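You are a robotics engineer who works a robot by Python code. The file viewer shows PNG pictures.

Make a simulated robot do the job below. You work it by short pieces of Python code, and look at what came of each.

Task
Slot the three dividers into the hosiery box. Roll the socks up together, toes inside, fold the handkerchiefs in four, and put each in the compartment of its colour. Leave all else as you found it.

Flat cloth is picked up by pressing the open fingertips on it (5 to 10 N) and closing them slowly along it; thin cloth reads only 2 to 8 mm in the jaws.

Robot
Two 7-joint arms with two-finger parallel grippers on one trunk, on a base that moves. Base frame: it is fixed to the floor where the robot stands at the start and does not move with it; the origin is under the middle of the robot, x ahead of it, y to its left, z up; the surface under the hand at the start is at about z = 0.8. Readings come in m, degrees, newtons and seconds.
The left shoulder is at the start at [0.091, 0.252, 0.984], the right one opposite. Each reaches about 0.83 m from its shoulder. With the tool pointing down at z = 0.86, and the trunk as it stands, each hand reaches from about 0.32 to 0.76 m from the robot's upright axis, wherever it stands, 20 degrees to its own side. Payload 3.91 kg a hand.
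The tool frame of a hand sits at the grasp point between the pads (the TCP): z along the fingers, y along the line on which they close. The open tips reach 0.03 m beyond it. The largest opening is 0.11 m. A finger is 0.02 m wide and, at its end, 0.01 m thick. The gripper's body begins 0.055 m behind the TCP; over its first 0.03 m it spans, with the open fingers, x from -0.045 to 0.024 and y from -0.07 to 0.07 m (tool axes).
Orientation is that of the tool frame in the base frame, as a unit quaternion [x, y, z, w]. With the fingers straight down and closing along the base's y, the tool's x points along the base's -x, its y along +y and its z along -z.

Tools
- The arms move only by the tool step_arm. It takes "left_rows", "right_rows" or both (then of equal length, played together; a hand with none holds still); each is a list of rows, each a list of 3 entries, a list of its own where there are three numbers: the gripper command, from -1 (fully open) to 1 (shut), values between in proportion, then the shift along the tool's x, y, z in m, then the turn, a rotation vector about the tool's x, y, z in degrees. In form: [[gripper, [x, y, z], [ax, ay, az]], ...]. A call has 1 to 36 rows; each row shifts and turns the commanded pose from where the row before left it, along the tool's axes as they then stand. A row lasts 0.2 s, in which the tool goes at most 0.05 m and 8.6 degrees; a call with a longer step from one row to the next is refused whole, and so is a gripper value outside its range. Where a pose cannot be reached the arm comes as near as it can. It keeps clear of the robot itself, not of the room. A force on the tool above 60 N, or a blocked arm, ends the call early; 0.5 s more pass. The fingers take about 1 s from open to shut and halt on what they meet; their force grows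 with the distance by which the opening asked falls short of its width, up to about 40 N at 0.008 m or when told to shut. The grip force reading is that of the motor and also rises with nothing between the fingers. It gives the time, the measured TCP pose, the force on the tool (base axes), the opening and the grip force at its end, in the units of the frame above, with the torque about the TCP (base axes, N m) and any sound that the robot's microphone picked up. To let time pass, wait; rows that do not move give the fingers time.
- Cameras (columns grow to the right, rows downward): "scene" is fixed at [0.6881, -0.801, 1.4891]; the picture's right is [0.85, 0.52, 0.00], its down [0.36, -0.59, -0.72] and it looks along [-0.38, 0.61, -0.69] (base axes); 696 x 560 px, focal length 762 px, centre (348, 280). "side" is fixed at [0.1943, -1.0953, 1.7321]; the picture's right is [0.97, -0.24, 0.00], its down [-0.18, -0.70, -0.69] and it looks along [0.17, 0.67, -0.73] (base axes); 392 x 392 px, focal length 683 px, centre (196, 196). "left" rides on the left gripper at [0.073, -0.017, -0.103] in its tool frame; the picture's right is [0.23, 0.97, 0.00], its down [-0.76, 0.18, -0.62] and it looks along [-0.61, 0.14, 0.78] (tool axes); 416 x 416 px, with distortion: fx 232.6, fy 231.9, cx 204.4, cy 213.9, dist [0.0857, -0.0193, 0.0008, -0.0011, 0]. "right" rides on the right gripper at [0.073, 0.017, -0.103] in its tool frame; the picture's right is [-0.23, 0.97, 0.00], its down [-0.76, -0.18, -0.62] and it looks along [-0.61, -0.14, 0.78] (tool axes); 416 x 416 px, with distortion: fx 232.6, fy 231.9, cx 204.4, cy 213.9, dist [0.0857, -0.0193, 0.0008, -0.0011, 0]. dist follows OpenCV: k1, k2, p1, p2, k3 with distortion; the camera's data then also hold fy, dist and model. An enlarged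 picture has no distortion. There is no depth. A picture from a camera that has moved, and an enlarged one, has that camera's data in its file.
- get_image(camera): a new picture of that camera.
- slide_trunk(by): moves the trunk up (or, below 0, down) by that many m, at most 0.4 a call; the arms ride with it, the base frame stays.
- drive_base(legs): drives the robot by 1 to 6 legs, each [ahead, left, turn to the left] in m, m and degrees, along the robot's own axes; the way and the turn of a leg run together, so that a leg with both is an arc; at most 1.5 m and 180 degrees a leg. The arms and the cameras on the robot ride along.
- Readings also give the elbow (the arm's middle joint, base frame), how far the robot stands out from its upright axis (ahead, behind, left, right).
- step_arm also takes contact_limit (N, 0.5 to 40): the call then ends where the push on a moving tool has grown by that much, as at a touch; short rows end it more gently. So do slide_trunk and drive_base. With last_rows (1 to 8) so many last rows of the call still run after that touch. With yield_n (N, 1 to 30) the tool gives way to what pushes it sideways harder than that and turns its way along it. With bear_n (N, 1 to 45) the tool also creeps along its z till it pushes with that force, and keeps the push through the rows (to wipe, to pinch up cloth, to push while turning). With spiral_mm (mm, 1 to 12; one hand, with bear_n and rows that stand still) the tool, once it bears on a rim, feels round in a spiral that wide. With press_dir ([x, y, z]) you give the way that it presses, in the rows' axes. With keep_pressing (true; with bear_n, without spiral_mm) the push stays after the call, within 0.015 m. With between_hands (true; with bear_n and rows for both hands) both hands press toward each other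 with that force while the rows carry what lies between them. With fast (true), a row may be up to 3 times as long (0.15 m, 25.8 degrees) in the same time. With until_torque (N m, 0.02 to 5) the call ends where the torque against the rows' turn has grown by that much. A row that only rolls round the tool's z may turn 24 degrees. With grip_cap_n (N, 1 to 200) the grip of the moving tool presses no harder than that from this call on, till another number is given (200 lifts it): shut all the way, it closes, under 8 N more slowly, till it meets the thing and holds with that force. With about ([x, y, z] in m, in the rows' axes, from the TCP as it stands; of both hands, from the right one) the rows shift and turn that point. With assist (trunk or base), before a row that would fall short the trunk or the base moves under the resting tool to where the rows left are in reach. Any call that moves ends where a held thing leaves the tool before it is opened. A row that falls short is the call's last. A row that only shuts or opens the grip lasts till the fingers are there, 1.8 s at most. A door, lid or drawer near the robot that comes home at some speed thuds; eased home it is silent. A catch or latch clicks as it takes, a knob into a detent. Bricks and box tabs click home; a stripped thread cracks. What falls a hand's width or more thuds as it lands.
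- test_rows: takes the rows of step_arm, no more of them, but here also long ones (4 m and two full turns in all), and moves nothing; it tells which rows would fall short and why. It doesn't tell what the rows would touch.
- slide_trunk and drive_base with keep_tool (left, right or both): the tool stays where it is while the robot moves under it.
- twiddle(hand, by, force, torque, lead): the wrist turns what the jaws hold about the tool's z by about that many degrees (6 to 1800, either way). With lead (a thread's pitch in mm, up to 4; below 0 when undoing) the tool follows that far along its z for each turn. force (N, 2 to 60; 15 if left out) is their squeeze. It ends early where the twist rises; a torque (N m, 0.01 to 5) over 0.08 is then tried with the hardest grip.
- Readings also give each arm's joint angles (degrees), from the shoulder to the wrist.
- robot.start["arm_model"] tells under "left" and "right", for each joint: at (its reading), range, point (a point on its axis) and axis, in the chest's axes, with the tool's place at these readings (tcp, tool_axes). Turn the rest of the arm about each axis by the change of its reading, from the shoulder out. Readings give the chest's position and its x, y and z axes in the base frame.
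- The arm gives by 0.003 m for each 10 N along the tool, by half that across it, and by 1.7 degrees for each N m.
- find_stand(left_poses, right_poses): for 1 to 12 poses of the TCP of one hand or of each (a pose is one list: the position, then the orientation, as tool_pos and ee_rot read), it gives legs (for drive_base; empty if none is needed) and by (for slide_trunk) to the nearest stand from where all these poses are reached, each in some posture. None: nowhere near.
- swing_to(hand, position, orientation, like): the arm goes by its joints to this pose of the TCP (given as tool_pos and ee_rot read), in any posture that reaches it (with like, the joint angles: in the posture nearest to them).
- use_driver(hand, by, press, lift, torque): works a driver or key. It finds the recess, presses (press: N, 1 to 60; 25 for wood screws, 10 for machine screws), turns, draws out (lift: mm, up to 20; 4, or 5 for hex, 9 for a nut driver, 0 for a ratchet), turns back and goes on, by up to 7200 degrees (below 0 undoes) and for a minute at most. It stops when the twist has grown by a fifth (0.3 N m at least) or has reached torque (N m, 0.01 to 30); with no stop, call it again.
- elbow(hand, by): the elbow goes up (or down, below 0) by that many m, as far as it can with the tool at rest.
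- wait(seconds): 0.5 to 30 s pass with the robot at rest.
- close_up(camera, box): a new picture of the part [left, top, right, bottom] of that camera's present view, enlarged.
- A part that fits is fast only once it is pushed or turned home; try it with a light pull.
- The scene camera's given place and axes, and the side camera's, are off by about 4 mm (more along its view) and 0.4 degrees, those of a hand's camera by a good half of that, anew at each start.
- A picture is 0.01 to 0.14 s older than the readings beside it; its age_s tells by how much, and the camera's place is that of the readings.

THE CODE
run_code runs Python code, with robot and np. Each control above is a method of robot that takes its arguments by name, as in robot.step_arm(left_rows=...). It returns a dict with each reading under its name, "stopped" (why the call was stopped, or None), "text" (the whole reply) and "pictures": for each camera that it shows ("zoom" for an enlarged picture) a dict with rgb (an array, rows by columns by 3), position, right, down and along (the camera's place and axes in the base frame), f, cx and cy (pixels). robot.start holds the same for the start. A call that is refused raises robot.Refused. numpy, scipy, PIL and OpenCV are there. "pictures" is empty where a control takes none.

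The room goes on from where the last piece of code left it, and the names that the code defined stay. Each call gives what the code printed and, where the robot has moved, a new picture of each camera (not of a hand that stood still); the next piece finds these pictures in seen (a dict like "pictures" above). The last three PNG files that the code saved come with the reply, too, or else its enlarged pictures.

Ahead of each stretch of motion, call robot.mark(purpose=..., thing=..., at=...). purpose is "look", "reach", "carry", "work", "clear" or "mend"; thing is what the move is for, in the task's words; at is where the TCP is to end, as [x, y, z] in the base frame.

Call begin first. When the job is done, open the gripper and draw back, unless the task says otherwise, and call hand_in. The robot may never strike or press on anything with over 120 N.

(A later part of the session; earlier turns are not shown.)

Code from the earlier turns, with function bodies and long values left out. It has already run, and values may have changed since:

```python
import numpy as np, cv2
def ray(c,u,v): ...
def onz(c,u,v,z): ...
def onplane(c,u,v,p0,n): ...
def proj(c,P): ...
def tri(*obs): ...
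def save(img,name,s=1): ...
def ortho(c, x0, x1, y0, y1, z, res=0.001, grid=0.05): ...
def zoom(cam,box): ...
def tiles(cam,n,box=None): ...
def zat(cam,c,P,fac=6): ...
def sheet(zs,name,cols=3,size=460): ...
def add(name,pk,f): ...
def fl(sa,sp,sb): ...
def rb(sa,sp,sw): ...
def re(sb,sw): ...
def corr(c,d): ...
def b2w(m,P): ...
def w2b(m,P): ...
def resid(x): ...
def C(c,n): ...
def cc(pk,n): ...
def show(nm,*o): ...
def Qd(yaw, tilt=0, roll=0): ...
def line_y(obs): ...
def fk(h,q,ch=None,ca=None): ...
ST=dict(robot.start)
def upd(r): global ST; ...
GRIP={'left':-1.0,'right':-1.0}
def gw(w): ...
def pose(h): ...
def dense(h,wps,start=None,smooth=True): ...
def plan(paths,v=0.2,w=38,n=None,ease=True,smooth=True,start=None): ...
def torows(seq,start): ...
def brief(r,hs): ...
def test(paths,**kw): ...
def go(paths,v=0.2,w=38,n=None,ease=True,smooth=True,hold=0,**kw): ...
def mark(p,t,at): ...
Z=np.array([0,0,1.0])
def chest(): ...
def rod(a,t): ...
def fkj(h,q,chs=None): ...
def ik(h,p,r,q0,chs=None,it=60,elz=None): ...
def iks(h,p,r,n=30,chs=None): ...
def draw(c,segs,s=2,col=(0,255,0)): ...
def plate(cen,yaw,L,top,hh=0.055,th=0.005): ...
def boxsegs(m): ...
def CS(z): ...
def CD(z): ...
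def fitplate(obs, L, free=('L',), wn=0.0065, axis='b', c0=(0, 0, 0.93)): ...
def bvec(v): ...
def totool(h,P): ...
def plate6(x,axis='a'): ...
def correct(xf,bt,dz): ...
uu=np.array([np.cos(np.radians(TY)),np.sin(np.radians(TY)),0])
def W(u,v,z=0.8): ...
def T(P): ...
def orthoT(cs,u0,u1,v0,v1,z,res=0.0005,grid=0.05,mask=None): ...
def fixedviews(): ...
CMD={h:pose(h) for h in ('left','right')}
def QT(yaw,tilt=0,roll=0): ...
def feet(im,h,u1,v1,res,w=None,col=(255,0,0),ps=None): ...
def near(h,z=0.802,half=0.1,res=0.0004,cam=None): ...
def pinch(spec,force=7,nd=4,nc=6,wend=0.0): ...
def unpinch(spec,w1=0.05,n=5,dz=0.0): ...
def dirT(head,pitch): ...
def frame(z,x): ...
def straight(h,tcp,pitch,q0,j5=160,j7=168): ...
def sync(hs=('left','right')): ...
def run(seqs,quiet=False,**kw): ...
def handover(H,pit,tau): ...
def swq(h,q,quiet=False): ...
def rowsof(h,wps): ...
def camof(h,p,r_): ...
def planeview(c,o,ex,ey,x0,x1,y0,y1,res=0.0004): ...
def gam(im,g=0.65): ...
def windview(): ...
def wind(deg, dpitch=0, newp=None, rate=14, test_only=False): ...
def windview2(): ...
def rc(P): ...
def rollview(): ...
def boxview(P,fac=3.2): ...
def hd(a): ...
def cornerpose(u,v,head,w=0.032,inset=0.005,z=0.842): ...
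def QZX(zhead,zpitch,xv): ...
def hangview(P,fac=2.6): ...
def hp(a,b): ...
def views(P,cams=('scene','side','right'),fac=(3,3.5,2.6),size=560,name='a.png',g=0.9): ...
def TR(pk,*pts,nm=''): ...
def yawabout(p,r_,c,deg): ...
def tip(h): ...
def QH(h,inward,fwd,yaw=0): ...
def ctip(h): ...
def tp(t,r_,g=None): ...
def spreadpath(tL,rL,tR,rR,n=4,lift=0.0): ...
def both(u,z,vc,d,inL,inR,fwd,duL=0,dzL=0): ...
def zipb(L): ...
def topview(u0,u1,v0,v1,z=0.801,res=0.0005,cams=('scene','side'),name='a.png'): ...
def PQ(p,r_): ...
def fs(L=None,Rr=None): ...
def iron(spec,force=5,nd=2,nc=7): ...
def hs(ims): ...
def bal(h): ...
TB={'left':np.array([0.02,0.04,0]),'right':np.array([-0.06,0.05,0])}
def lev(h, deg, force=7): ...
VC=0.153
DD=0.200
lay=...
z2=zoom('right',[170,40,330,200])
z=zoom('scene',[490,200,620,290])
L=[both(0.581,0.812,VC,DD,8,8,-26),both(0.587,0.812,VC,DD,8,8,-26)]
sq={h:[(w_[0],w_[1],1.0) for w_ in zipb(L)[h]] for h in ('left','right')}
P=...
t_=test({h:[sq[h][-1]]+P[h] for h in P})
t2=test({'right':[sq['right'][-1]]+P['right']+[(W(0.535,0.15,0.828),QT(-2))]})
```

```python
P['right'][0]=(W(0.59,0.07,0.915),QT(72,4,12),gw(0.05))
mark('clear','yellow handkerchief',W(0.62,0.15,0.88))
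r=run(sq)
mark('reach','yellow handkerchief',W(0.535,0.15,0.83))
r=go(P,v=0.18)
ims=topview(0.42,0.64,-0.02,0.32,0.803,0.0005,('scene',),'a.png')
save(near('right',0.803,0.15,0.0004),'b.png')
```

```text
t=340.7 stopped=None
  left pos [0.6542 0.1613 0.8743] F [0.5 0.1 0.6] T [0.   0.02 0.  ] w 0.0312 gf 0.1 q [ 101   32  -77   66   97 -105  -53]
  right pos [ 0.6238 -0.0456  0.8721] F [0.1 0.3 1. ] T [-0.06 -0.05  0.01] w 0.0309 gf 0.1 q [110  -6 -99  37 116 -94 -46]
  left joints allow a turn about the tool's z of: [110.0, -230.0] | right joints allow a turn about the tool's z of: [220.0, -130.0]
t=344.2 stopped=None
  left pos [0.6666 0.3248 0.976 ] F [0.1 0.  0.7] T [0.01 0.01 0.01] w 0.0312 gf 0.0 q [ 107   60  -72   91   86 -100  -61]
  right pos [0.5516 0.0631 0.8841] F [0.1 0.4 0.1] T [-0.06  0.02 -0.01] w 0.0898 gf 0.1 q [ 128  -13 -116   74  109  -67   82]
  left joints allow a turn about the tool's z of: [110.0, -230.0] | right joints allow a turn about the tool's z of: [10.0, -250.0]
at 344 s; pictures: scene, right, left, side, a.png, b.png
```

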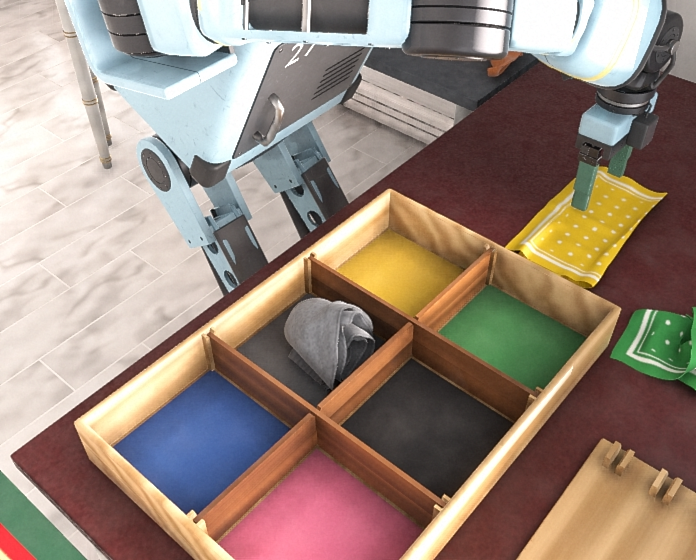

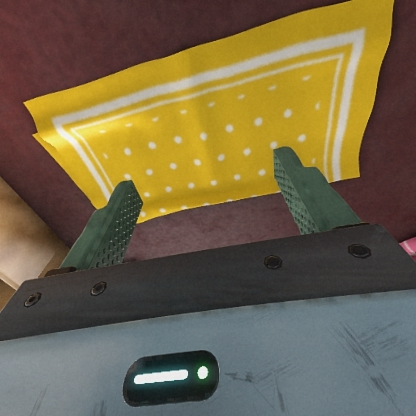

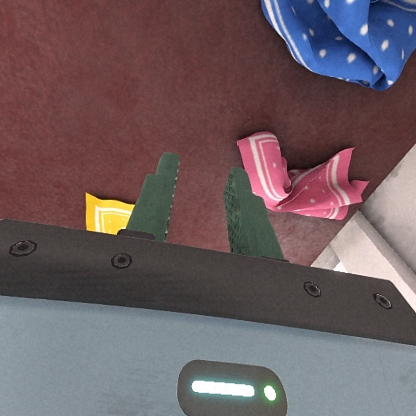

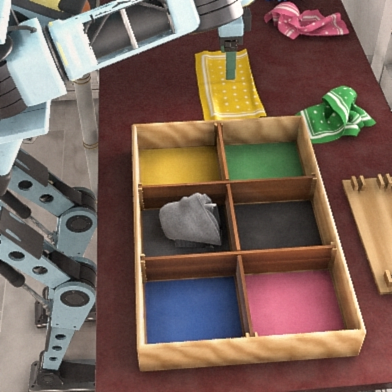

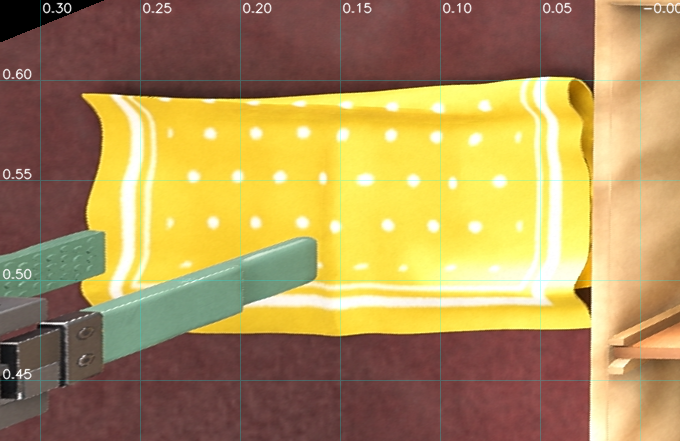

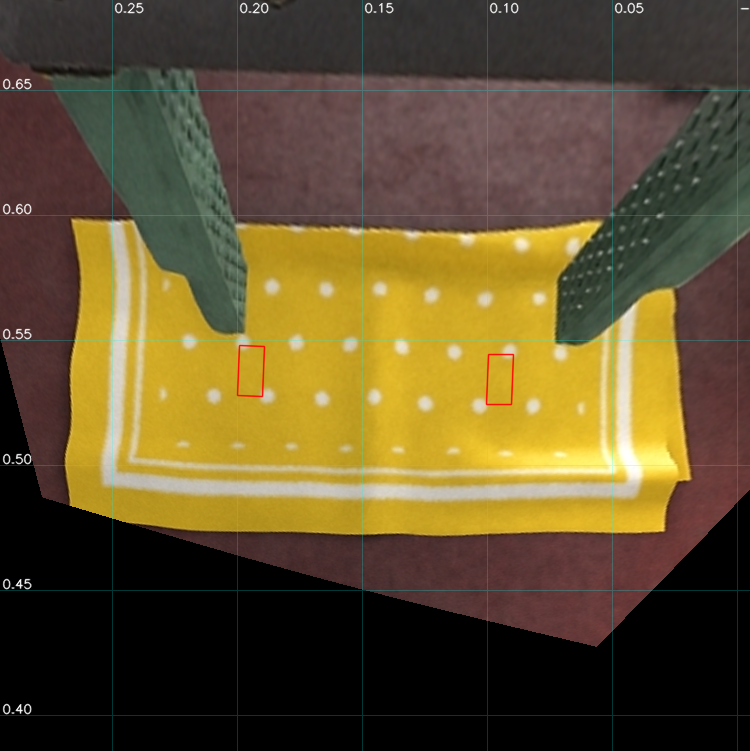

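```python
r=go({'right':[tp(W(0.538,0.145,0.808),QT(-1,0,1.0),gw(0.08))]},v=0.08)
TB['right']=np.array(ST['right_wrist_torque'])
w_=(CMD['right'][0],CMD['right'][1],GRIP['right'])
r=run({'right':[w_]*5},bear_n=9);bal('right')
```

```text
t=345.6 stopped=None
  right pos [0.5546 0.0619 0.8371] F [0.  0.5 0.5] T [-0.07  0.   -0.01] w 0.0808 gf 0.0 q [ 122  -13 -118   71  106  -64   81]
  right joints allow a turn about the tool's z of: [20.0, -250.0]
t=346.8 stopped=None
  right pos [0.5549 0.0624 0.8288] F [-0.5 -0.5  9.5] T [0.03 0.09 0.01] w 0.0781 gf 1.1 q [ 121  -14 -118   70  105  -63   80]
  right joints allow a turn about the tool's z of: [20.0, -250.0]
right Fz 9.5 load offset along tool y 0.0101 half span 0.0440 told slope of y 1.04 deg cmd 1.00 y heading [0.02 1.  ]
at 347 s; pictures: scene, right, side
```

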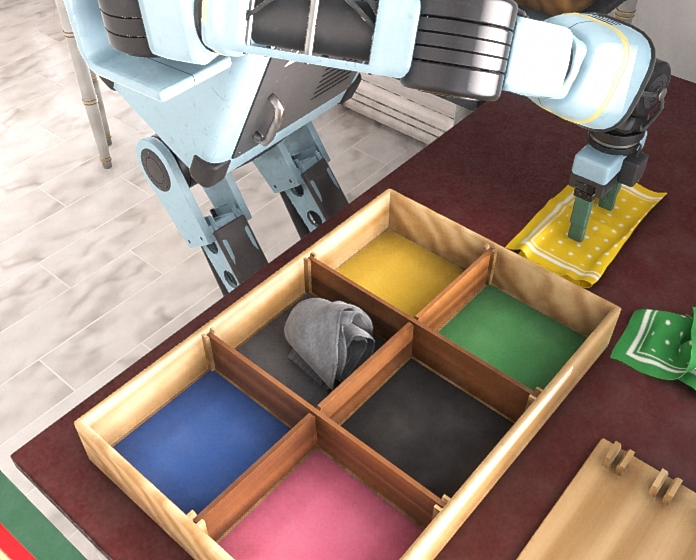

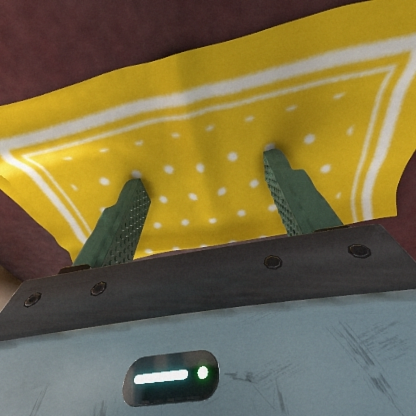

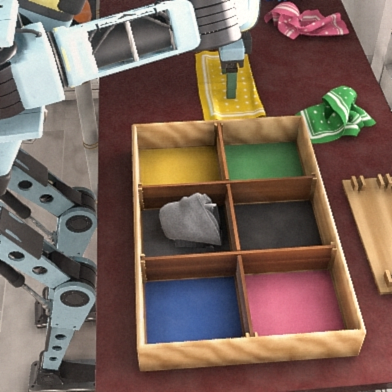

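```python
p,r_=CMD['right'];t=p+r_.apply([0,0,0.03]);w_=tp(t,QT(-1,0,1.17));CMD['right']=(CMD['right'][0],CMD['right'][1])
sq=[(w_[0],w_[1],gw(w)) for w in (0.08,0.074,0.067,0.060,0.053,0.046,0.04)]
r=run({'right':sq},bear_n=9);bal('right')
ims=topview(0.42,0.64,-0.02,0.32,0.803,0.0005,('scene','side'),'a.png')
z=zoom('scene',[490,160,690,300]);save(hs([z['rgb'],cv2.resize(robot.get_image(camera='right')['pictures']['right']['rgb'],(560,560))]),'c.png',1.2)
```

```text
t=349.6 stopped=None
  right pos [0.555  0.0624 0.8288] F [-0.6 -0.5  9. ] T [-0.09  0.11 -0.01] w 0.0398 gf 1.9 q [ 121  -14 -118   70  105  -63   80]
  right joints allow a turn about the tool's z of: [30.0, -250.0]
right Fz 9.0 load offset along tool y -0.0028 half span 0.0249 told slope of y 1.03 deg cmd 1.17 y heading [0.02 1.  ]
at 350 s; pictures: scene, right, side, a.png, c.png
```

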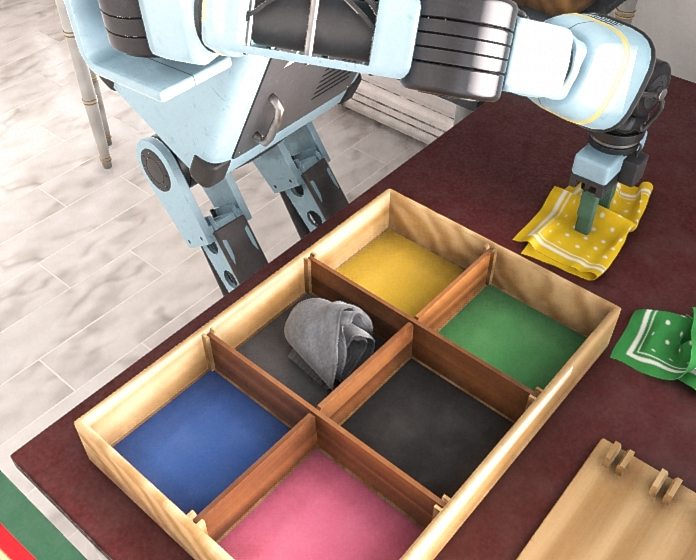

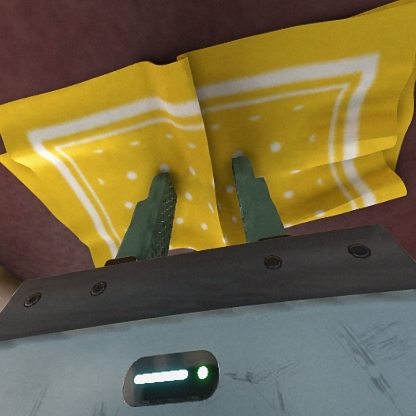

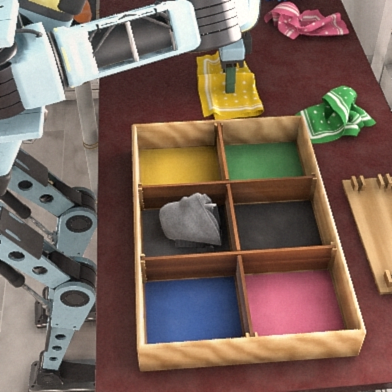

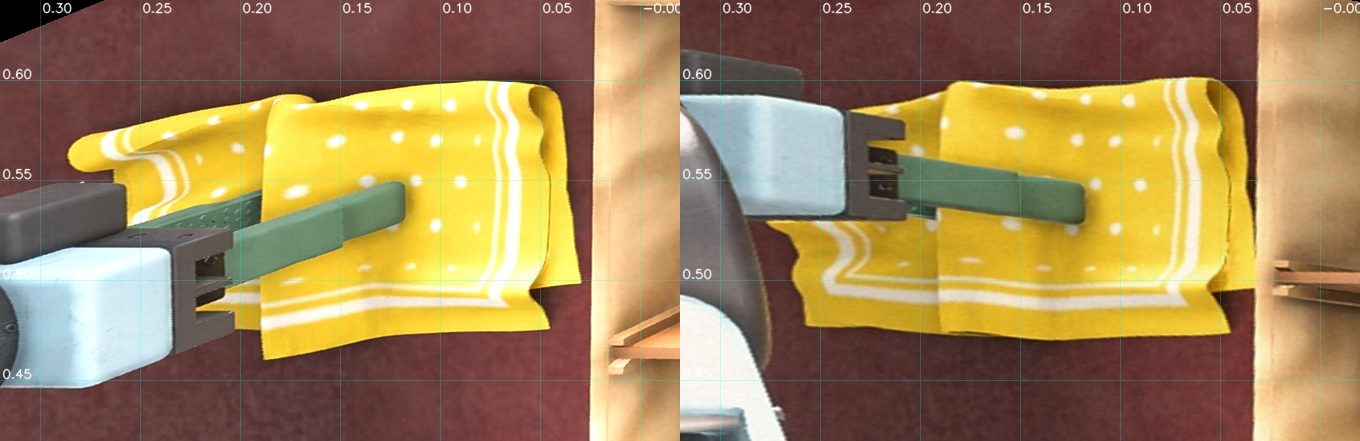

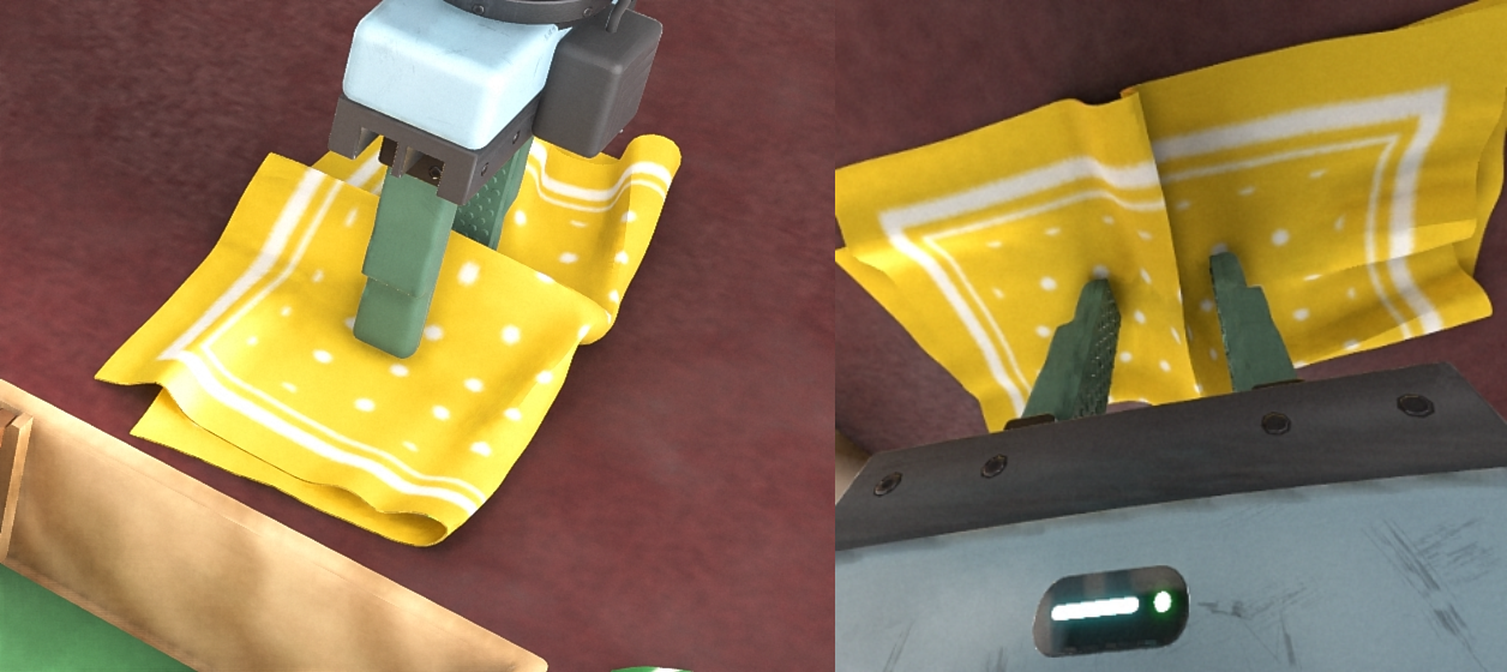

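```python
mark('mend','yellow handkerchief',W(0.538,0.145,0.83))
p,r_=CMD['right']
r=run({'right':[(p,r_,gw(w)) for w in (0.047,0.054,0.061,0.068,0.075,0.081,0.084)]},bear_n=8);bal('right')
p,r_=CMD['right']
r=go({'right':[(p+Z*0.022,r_,None),(p+Z*0.035+uu*0.03,r_,gw(0.09))]},v=0.08)
ims=topview(0.42,0.64,-0.02,0.32,0.803,0.0005,('scene','side'),'a.png')
save(near('right',0.803,0.15,0.0004),'b.png')
```

```text
t=352.6 stopped=None
  right pos [0.5547 0.0624 0.8288] F [0.5 2.2 6.3] T [-0.13  0.05 -0.03] w 0.0834 gf 0.1 q [ 121  -13 -118   71  104  -63   81]
  right joints allow a turn about the tool's z of: [30.0, -250.0]
right Fz 6.3 load offset along tool y -0.0221 half span 0.0467 told slope of y 1.14 deg cmd 1.17 y heading [0.02 1.  ]
t=354.1 stopped=None
  right pos [0.5846 0.0572 0.8598] F [-0.3  0.3  0.3] T [-0.04 -0.04  0.  ] w 0.0895 gf 0.0 q [ 121  -13 -114   65  106  -68   75]
  right joints allow a turn about the tool's z of: [20.0, -240.0]
at 354 s; pictures: scene, right, side, a.png, b.png
```

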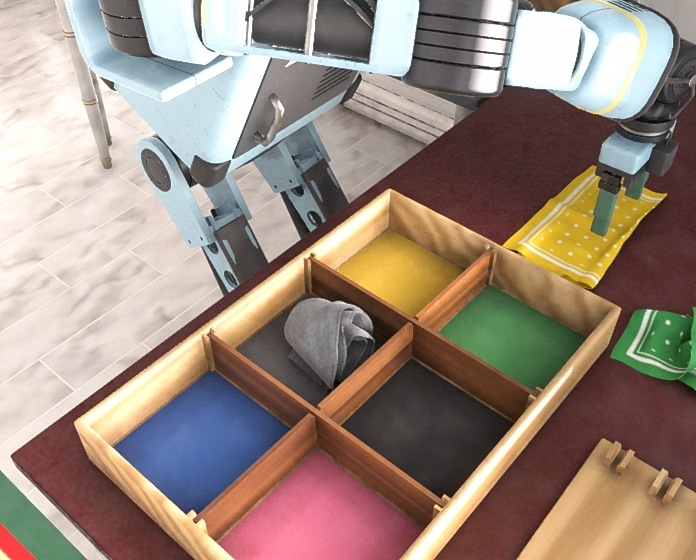

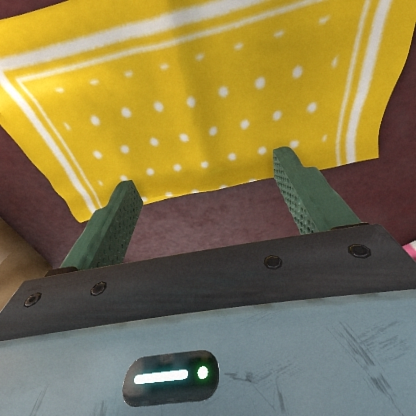

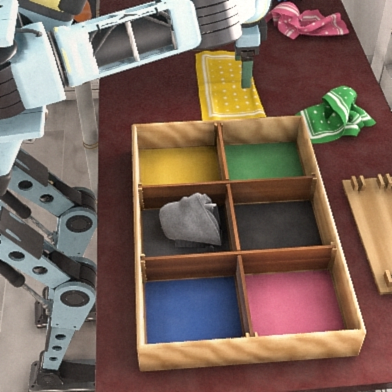

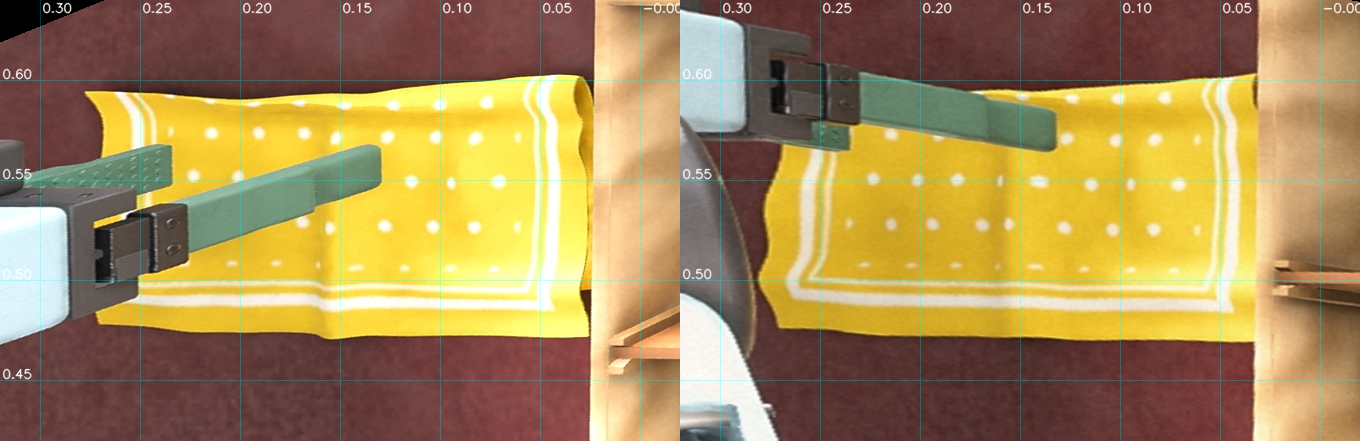

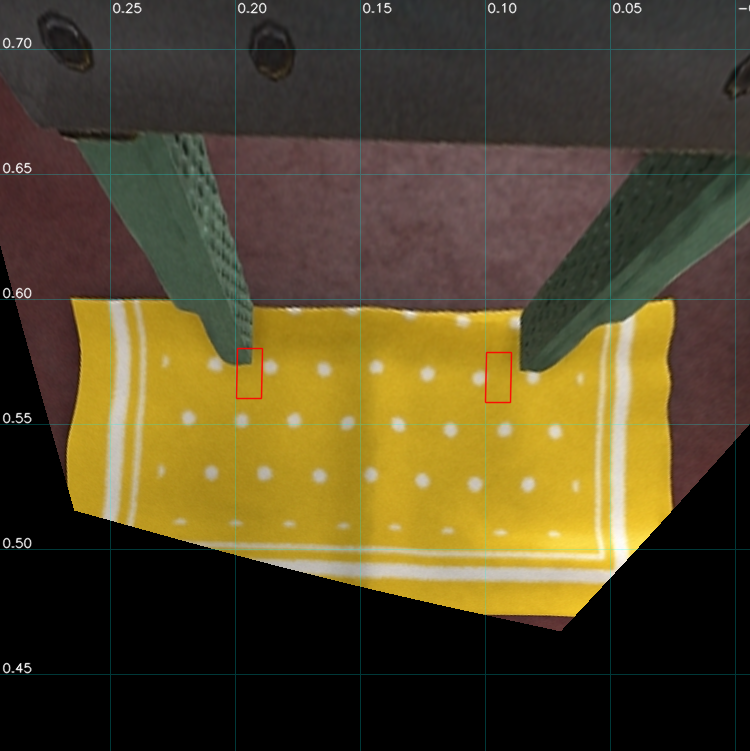

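```python
mark('work','yellow handkerchief',W(0.585,0.145,0.83))
r=go({'right':[tp(W(0.585,0.145,0.818),QT(-1,0,1.15),gw(0.09)),tp(W(0.585,0.145,0.806),QT(-1,0,1.15),gw(0.09))]},v=0.04)
TB['right']=np.array(ST['right_wrist_torque'])
p,r_=CMD['right']
r=run({'right':[(p,r_,gw(0.09))]*4+[(p,r_,gw(w)) for w in (0.083,0.075,0.067,0.059,0.051,0.044)]},bear_n=7);bal('right')
ims=topview(0.42,0.64,-0.02,0.32,0.803,0.0005,('scene','side'),'a.png')
z=zoom('scene',[490,160,690,300]);save(hs([z['rgb'],cv2.resize(robot.get_image(camera='right')['pictures']['right']['rgb'],(560,560))]),'c.png',1.2)
```

```text
t=356.0 stopped=None
  right pos [0.6001 0.0552 0.8352] F [0.1 0.3 0.3] T [-0.03  0.   -0.01] w 0.0895 gf 0.1 q [ 116  -14 -113   58  103  -69   71]
  right joints allow a turn about the tool's z of: [50.0, -240.0]
t=359.4 stopped=None
  right pos [0.6    0.0556 0.8278] F [0.8 0.6 9.2] T [-0.06  0.02  0.  ] w 0.0433 gf 1.2 q [ 115  -15 -113   57  102  -69   71]
  right joints allow a turn about the tool's z of: [50.0, -240.0]
right Fz 9.2 load offset along tool y -0.0065 half span 0.0267 told slope of y 1.14 deg cmd 1.15 y heading [0.02 1.  ]
at 359 s; pictures: scene, right, side, a.png, c.png
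```

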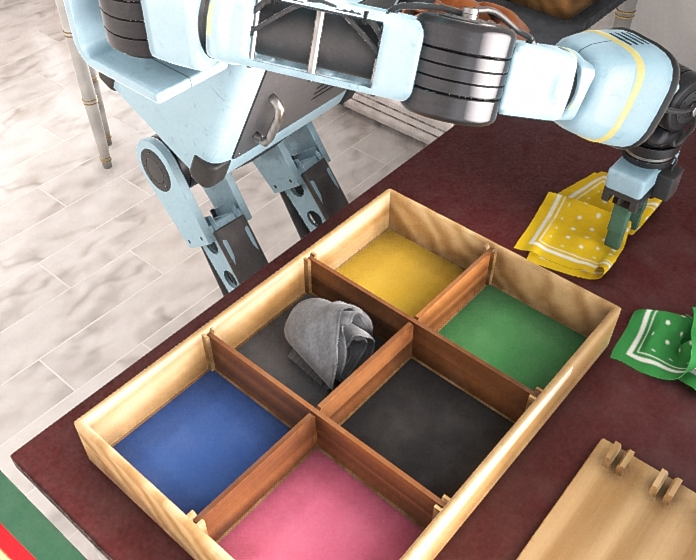

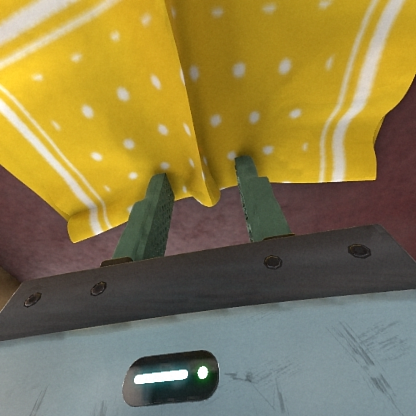

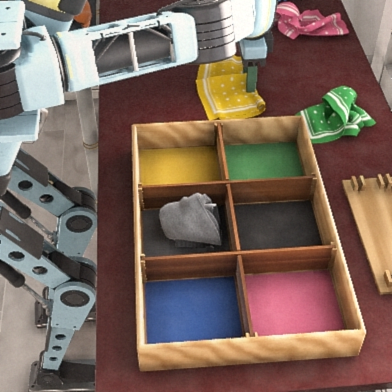

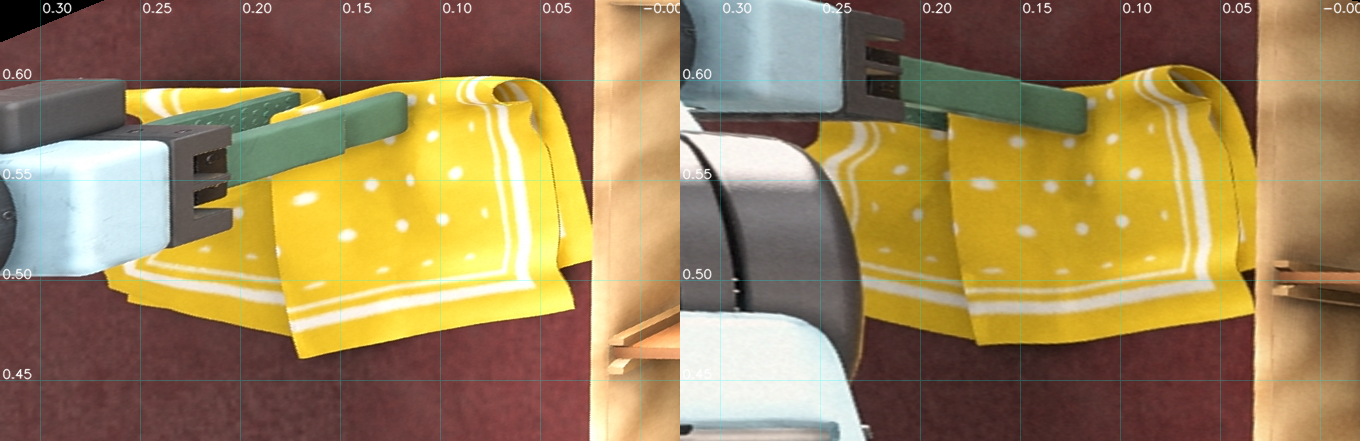

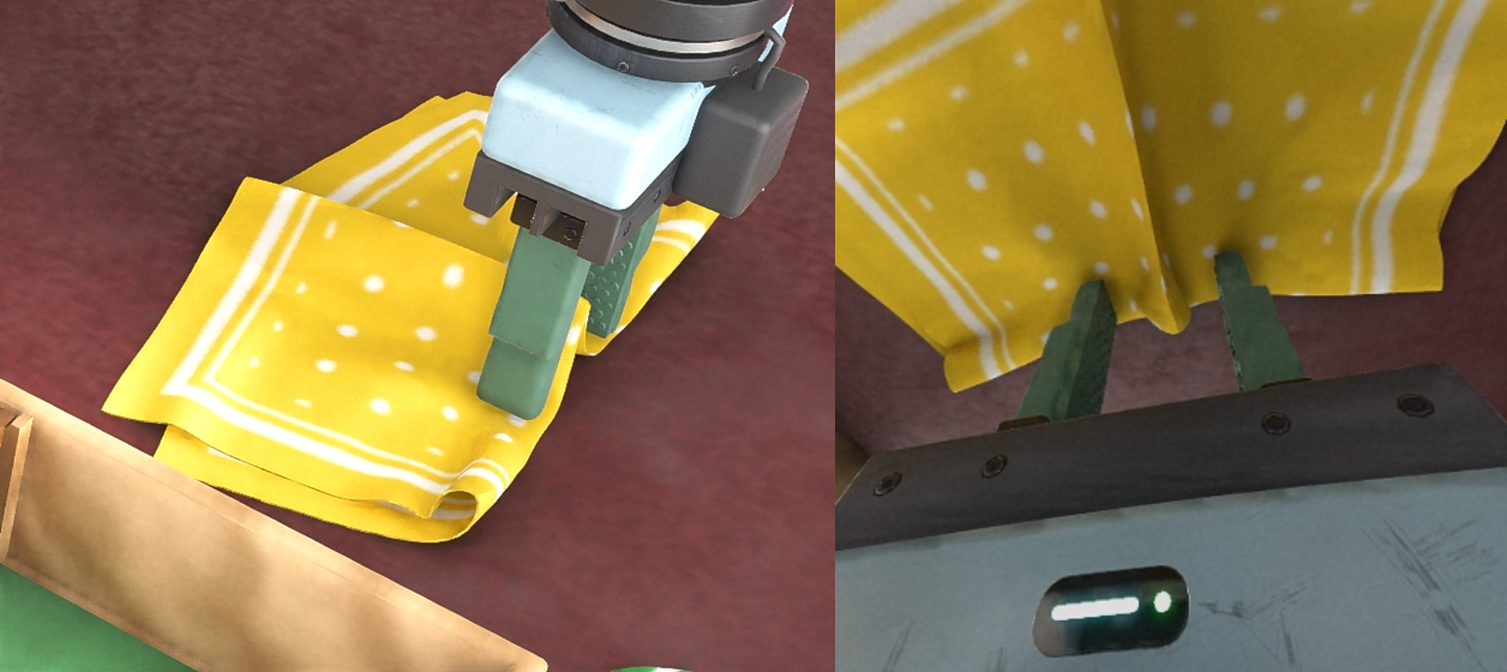

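```python
p,r_=CMD['right']
r=run({'right':[(p,r_,gw(w)) for w in (0.037,0.030,0.023,0.016,0.013)]},bear_n=6);bal('right')
ims=topview(0.42,0.64,-0.02,0.32,0.803,0.0005,('scene','side'),'a.png')
z=zoom('scene',[490,160,690,300]);save(hs([z['rgb'],cv2.resize(robot.get_image(camera='right')['pictures']['right']['rgb'],(560,560))]),'c.png',1.2)
z=zoom('left',[40,130,200,260]);save(z['rgb'],'b.png',1.5)
```

```text
t=361.6 stopped=None
  right pos [0.6001 0.0555 0.8278] F [-0.7  0.3  6.2] T [-0.03  0.03 -0.02] w 0.0111 gf 1.6 q [ 115  -15 -113   57  102  -69   71]
  right joints allow a turn about the tool's z of: [50.0, -240.0]
right Fz 6.2 load offset along tool y -0.0021 half span 0.0106 told slope of y 0.80 deg cmd 1.15 y heading [0.02 1.  ]
at 362 s; pictures: scene, right, side, a.png, c.png, b.png
```

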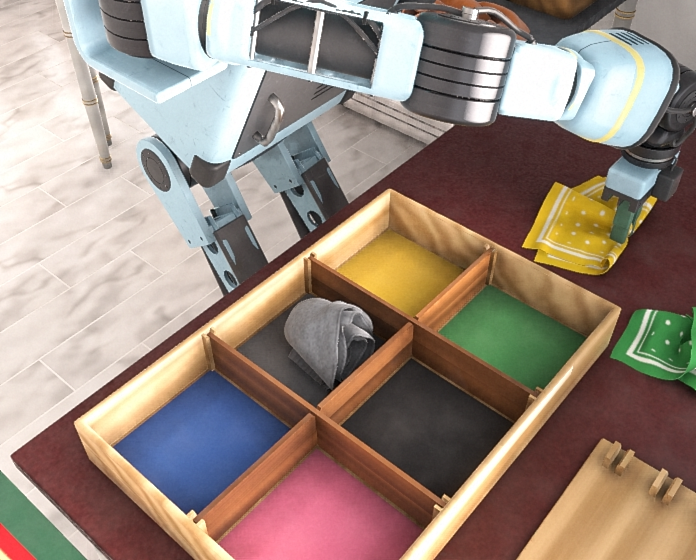

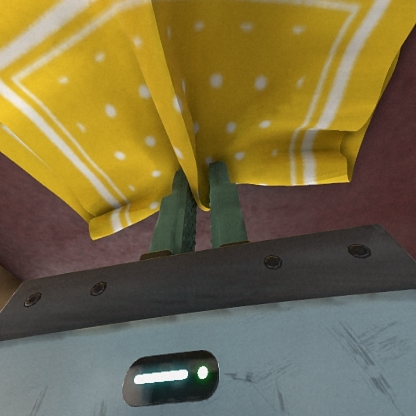

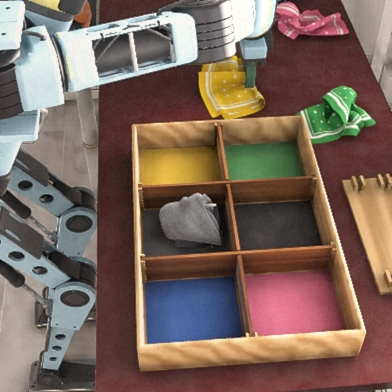

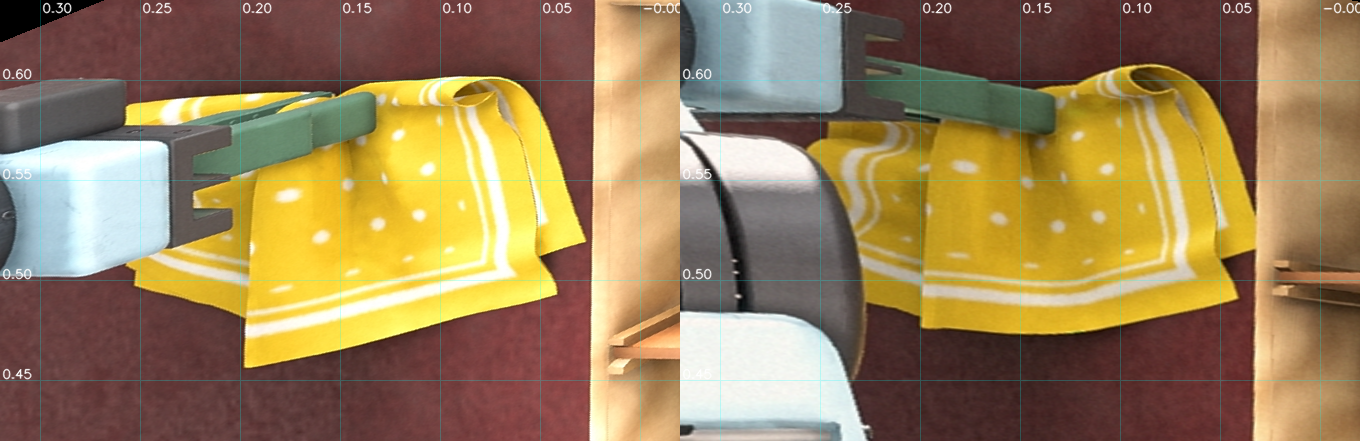

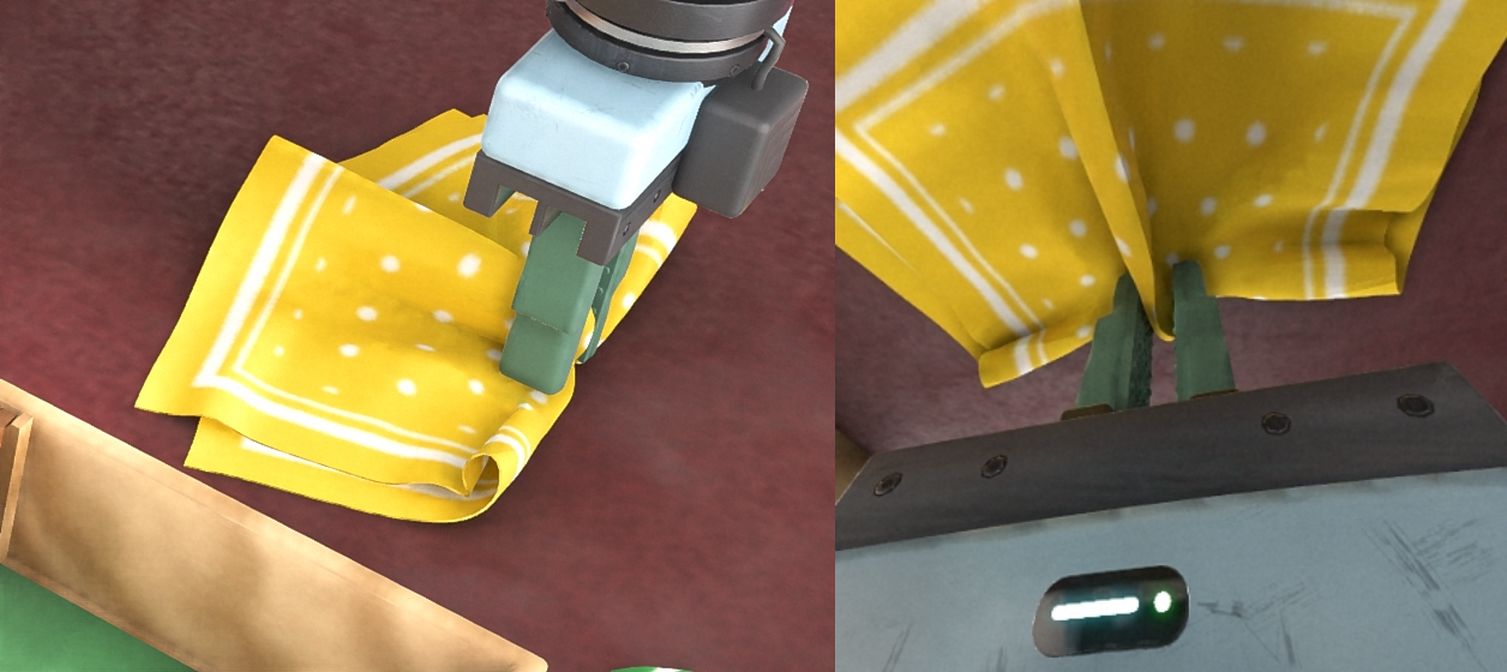

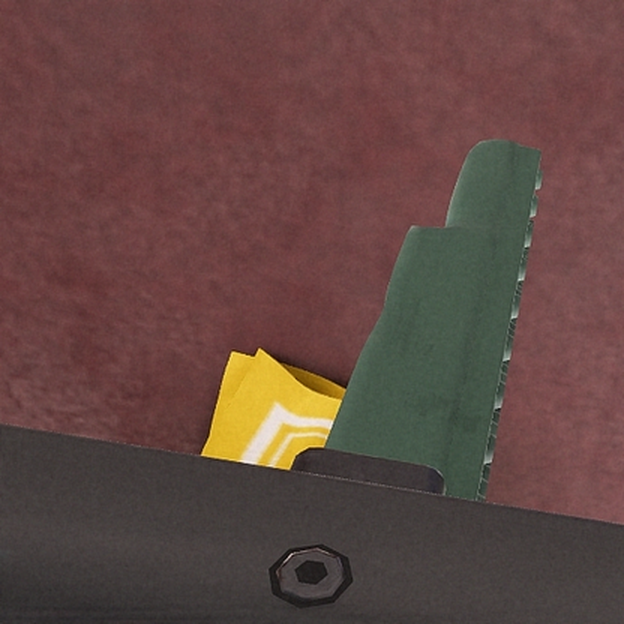

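```python
p,r_=CMD['right']
r=run({'right':[(p+Z*0.004,r_,gw(0.006)),(p+Z*0.005,r_,1.0),(p+Z*0.005,r_,1.0)]})
print(ST['right_grip_width'])
t0=T(tip('right'));print(t0)
rr=QT(-1,0,1.15)
sq=[tp(W(0.585,0.145,0.804),rr,gw(0.02)),tp(W(0.584,0.145,0.808),rr,gw(0.036)),tp(W(0.575,0.145,0.811),rr,gw(0.042)),tp(W(0.56,0.145,0.812),rr,gw(0.044)),tp(W(0.548,0.145,0.81),rr,gw(0.044)),tp(W(0.543,0.145,0.807),rr,gw(0.044))]
r=run({'right':sq})
ims=topview(0.42,0.64,-0.02,0.32,0.803,0.0005,('scene','side'),'a.png')
z=zoom('scene',[490,160,690,300]);save(hs([z['rgb'],cv2.resize(robot.get_image(camera='right')['pictures']['right']['rgb'],(560,560))]),'c.png',1.2)
```

```text
t=362.3 stopped=None
  right pos [0.6    0.0555 0.8301] F [-0.1  0.1  0.2] T [-0.01  0.   -0.02] w 0.0027 gf 9.8 q [ 115  -14 -113   57  102  -70   71]
  right joints allow a turn about the tool's z of: [50.0, -240.0]
0.0027
[0.5849 0.145  0.8001]
t=364.1 stopped=None
  right pos [0.5581 0.0619 0.8378] F [0.  0.4 0.2] T [-0.05  0.01 -0.01] w 0.0447 gf 0.0 q [ 118  -12 -112   71   99  -68   81]
  right joints allow a turn about the tool's z of: [90.0, -250.0]
at 364 s; pictures: scene, right, side, a.png, c.png
```

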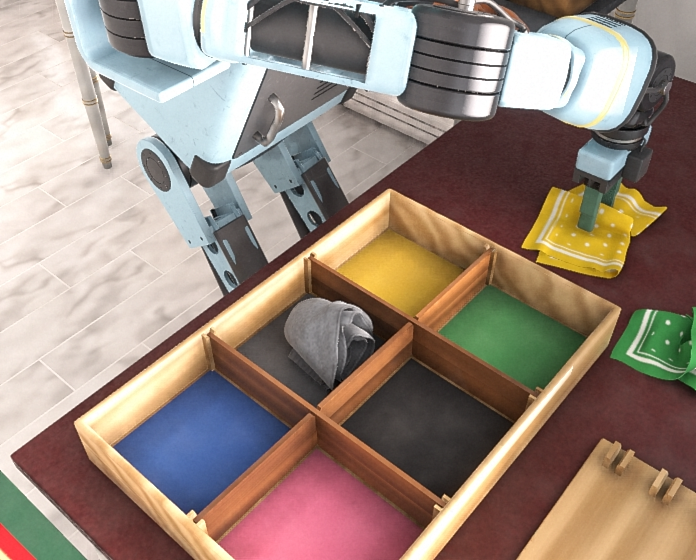

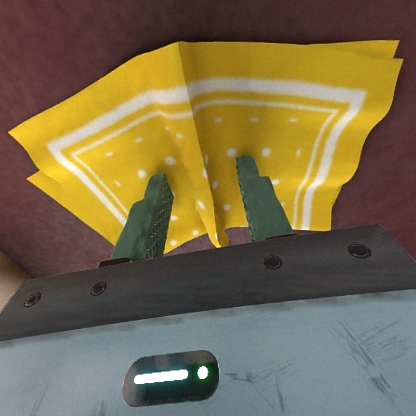

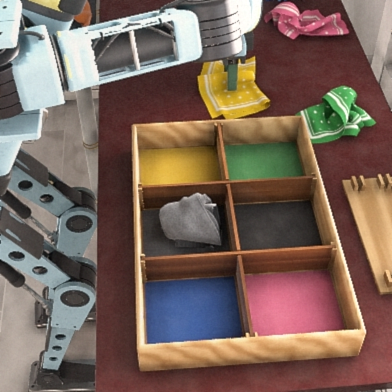

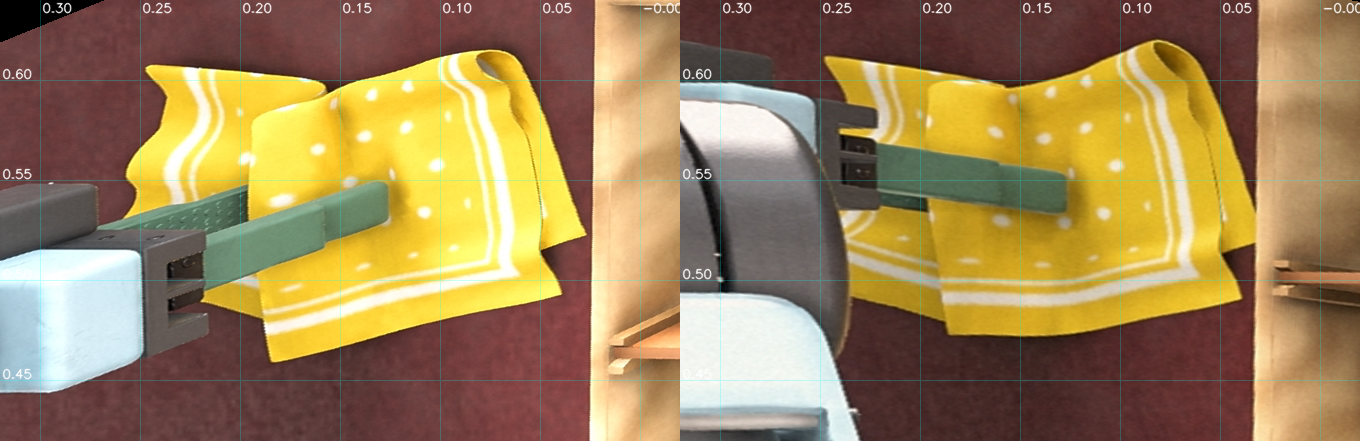

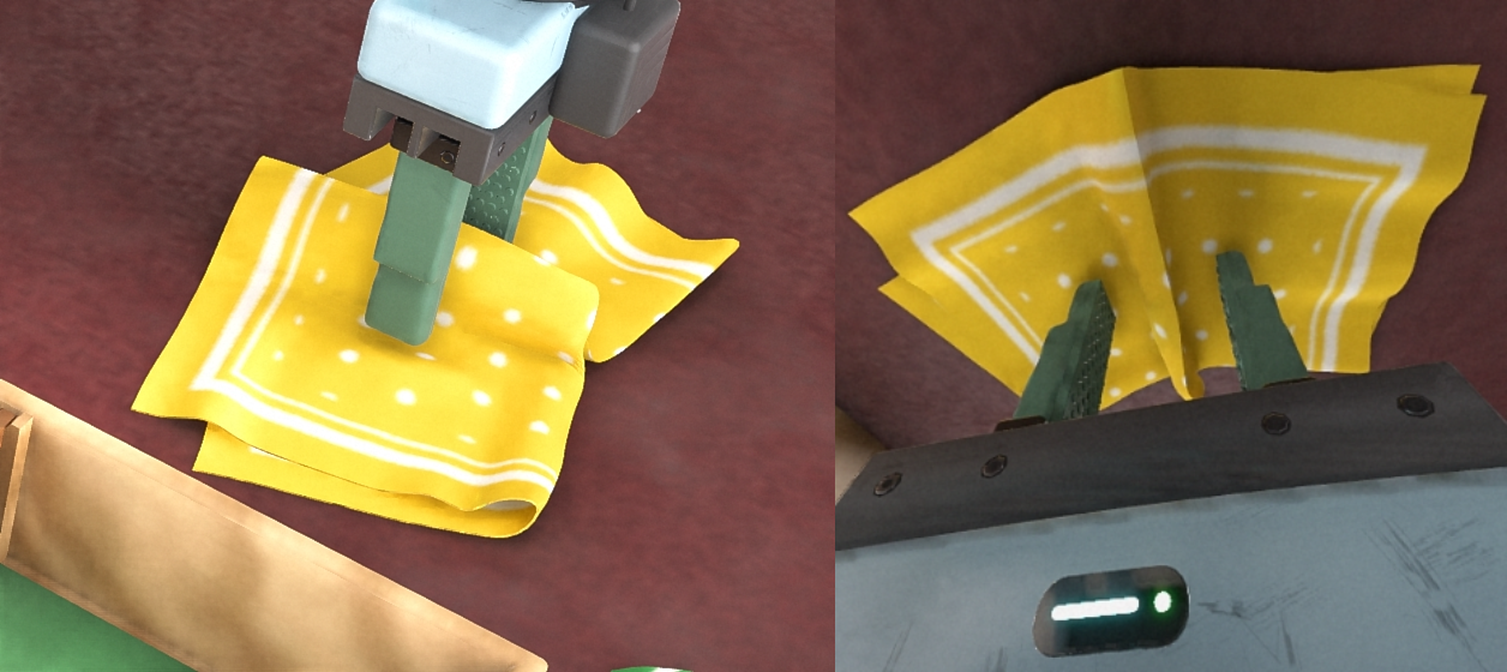

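```python
sq=[tp(W(0.545,0.146,0.803),rr,gw(0.042))]+[tp(W(0.545,0.146,0.801),rr,gw(w)) for w in (0.036,0.026,0.016,0.006,0.0,0.0)]
r=run({'right':sq})
r=go({'right':[tp(W(0.545,0.146,0.85),rr,1.0)]},v=0.06)
z=zoom('scene',[490,130,690,300]);save(hs([z['rgb'],cv2.resize(robot.get_image(camera='right')['pictures']['right']['rgb'],(560,560))]),'c.png',1.2)
pk=views(W(0.54,0.15,0.83),cams=('side','left'),fac=(4,2.5),size=560,name='a.png')
```

```text
t=366.4 stopped=None
  right pos [0.5603 0.0621 0.8318] F [0.  0.4 0.3] T [-0.06  0.   -0.02] w 0.0025 gf 40.1 q [ 118  -12 -114   70  100  -67   80]
  right joints allow a turn about the tool's z of: [90.0, -250.0]
t=368.1 stopped=None
  right pos [0.5602 0.0628 0.8805] F [0.1 0.4 0. ] T [-0.05  0.01 -0.02] w 0.0025 gf 39.9 q [ 122  -11 -110   72  102  -71   81]
  right joints allow a turn about the tool's z of: [90.0, -250.0]
at 368 s; pictures: scene, right, side, c.png, a.png
```

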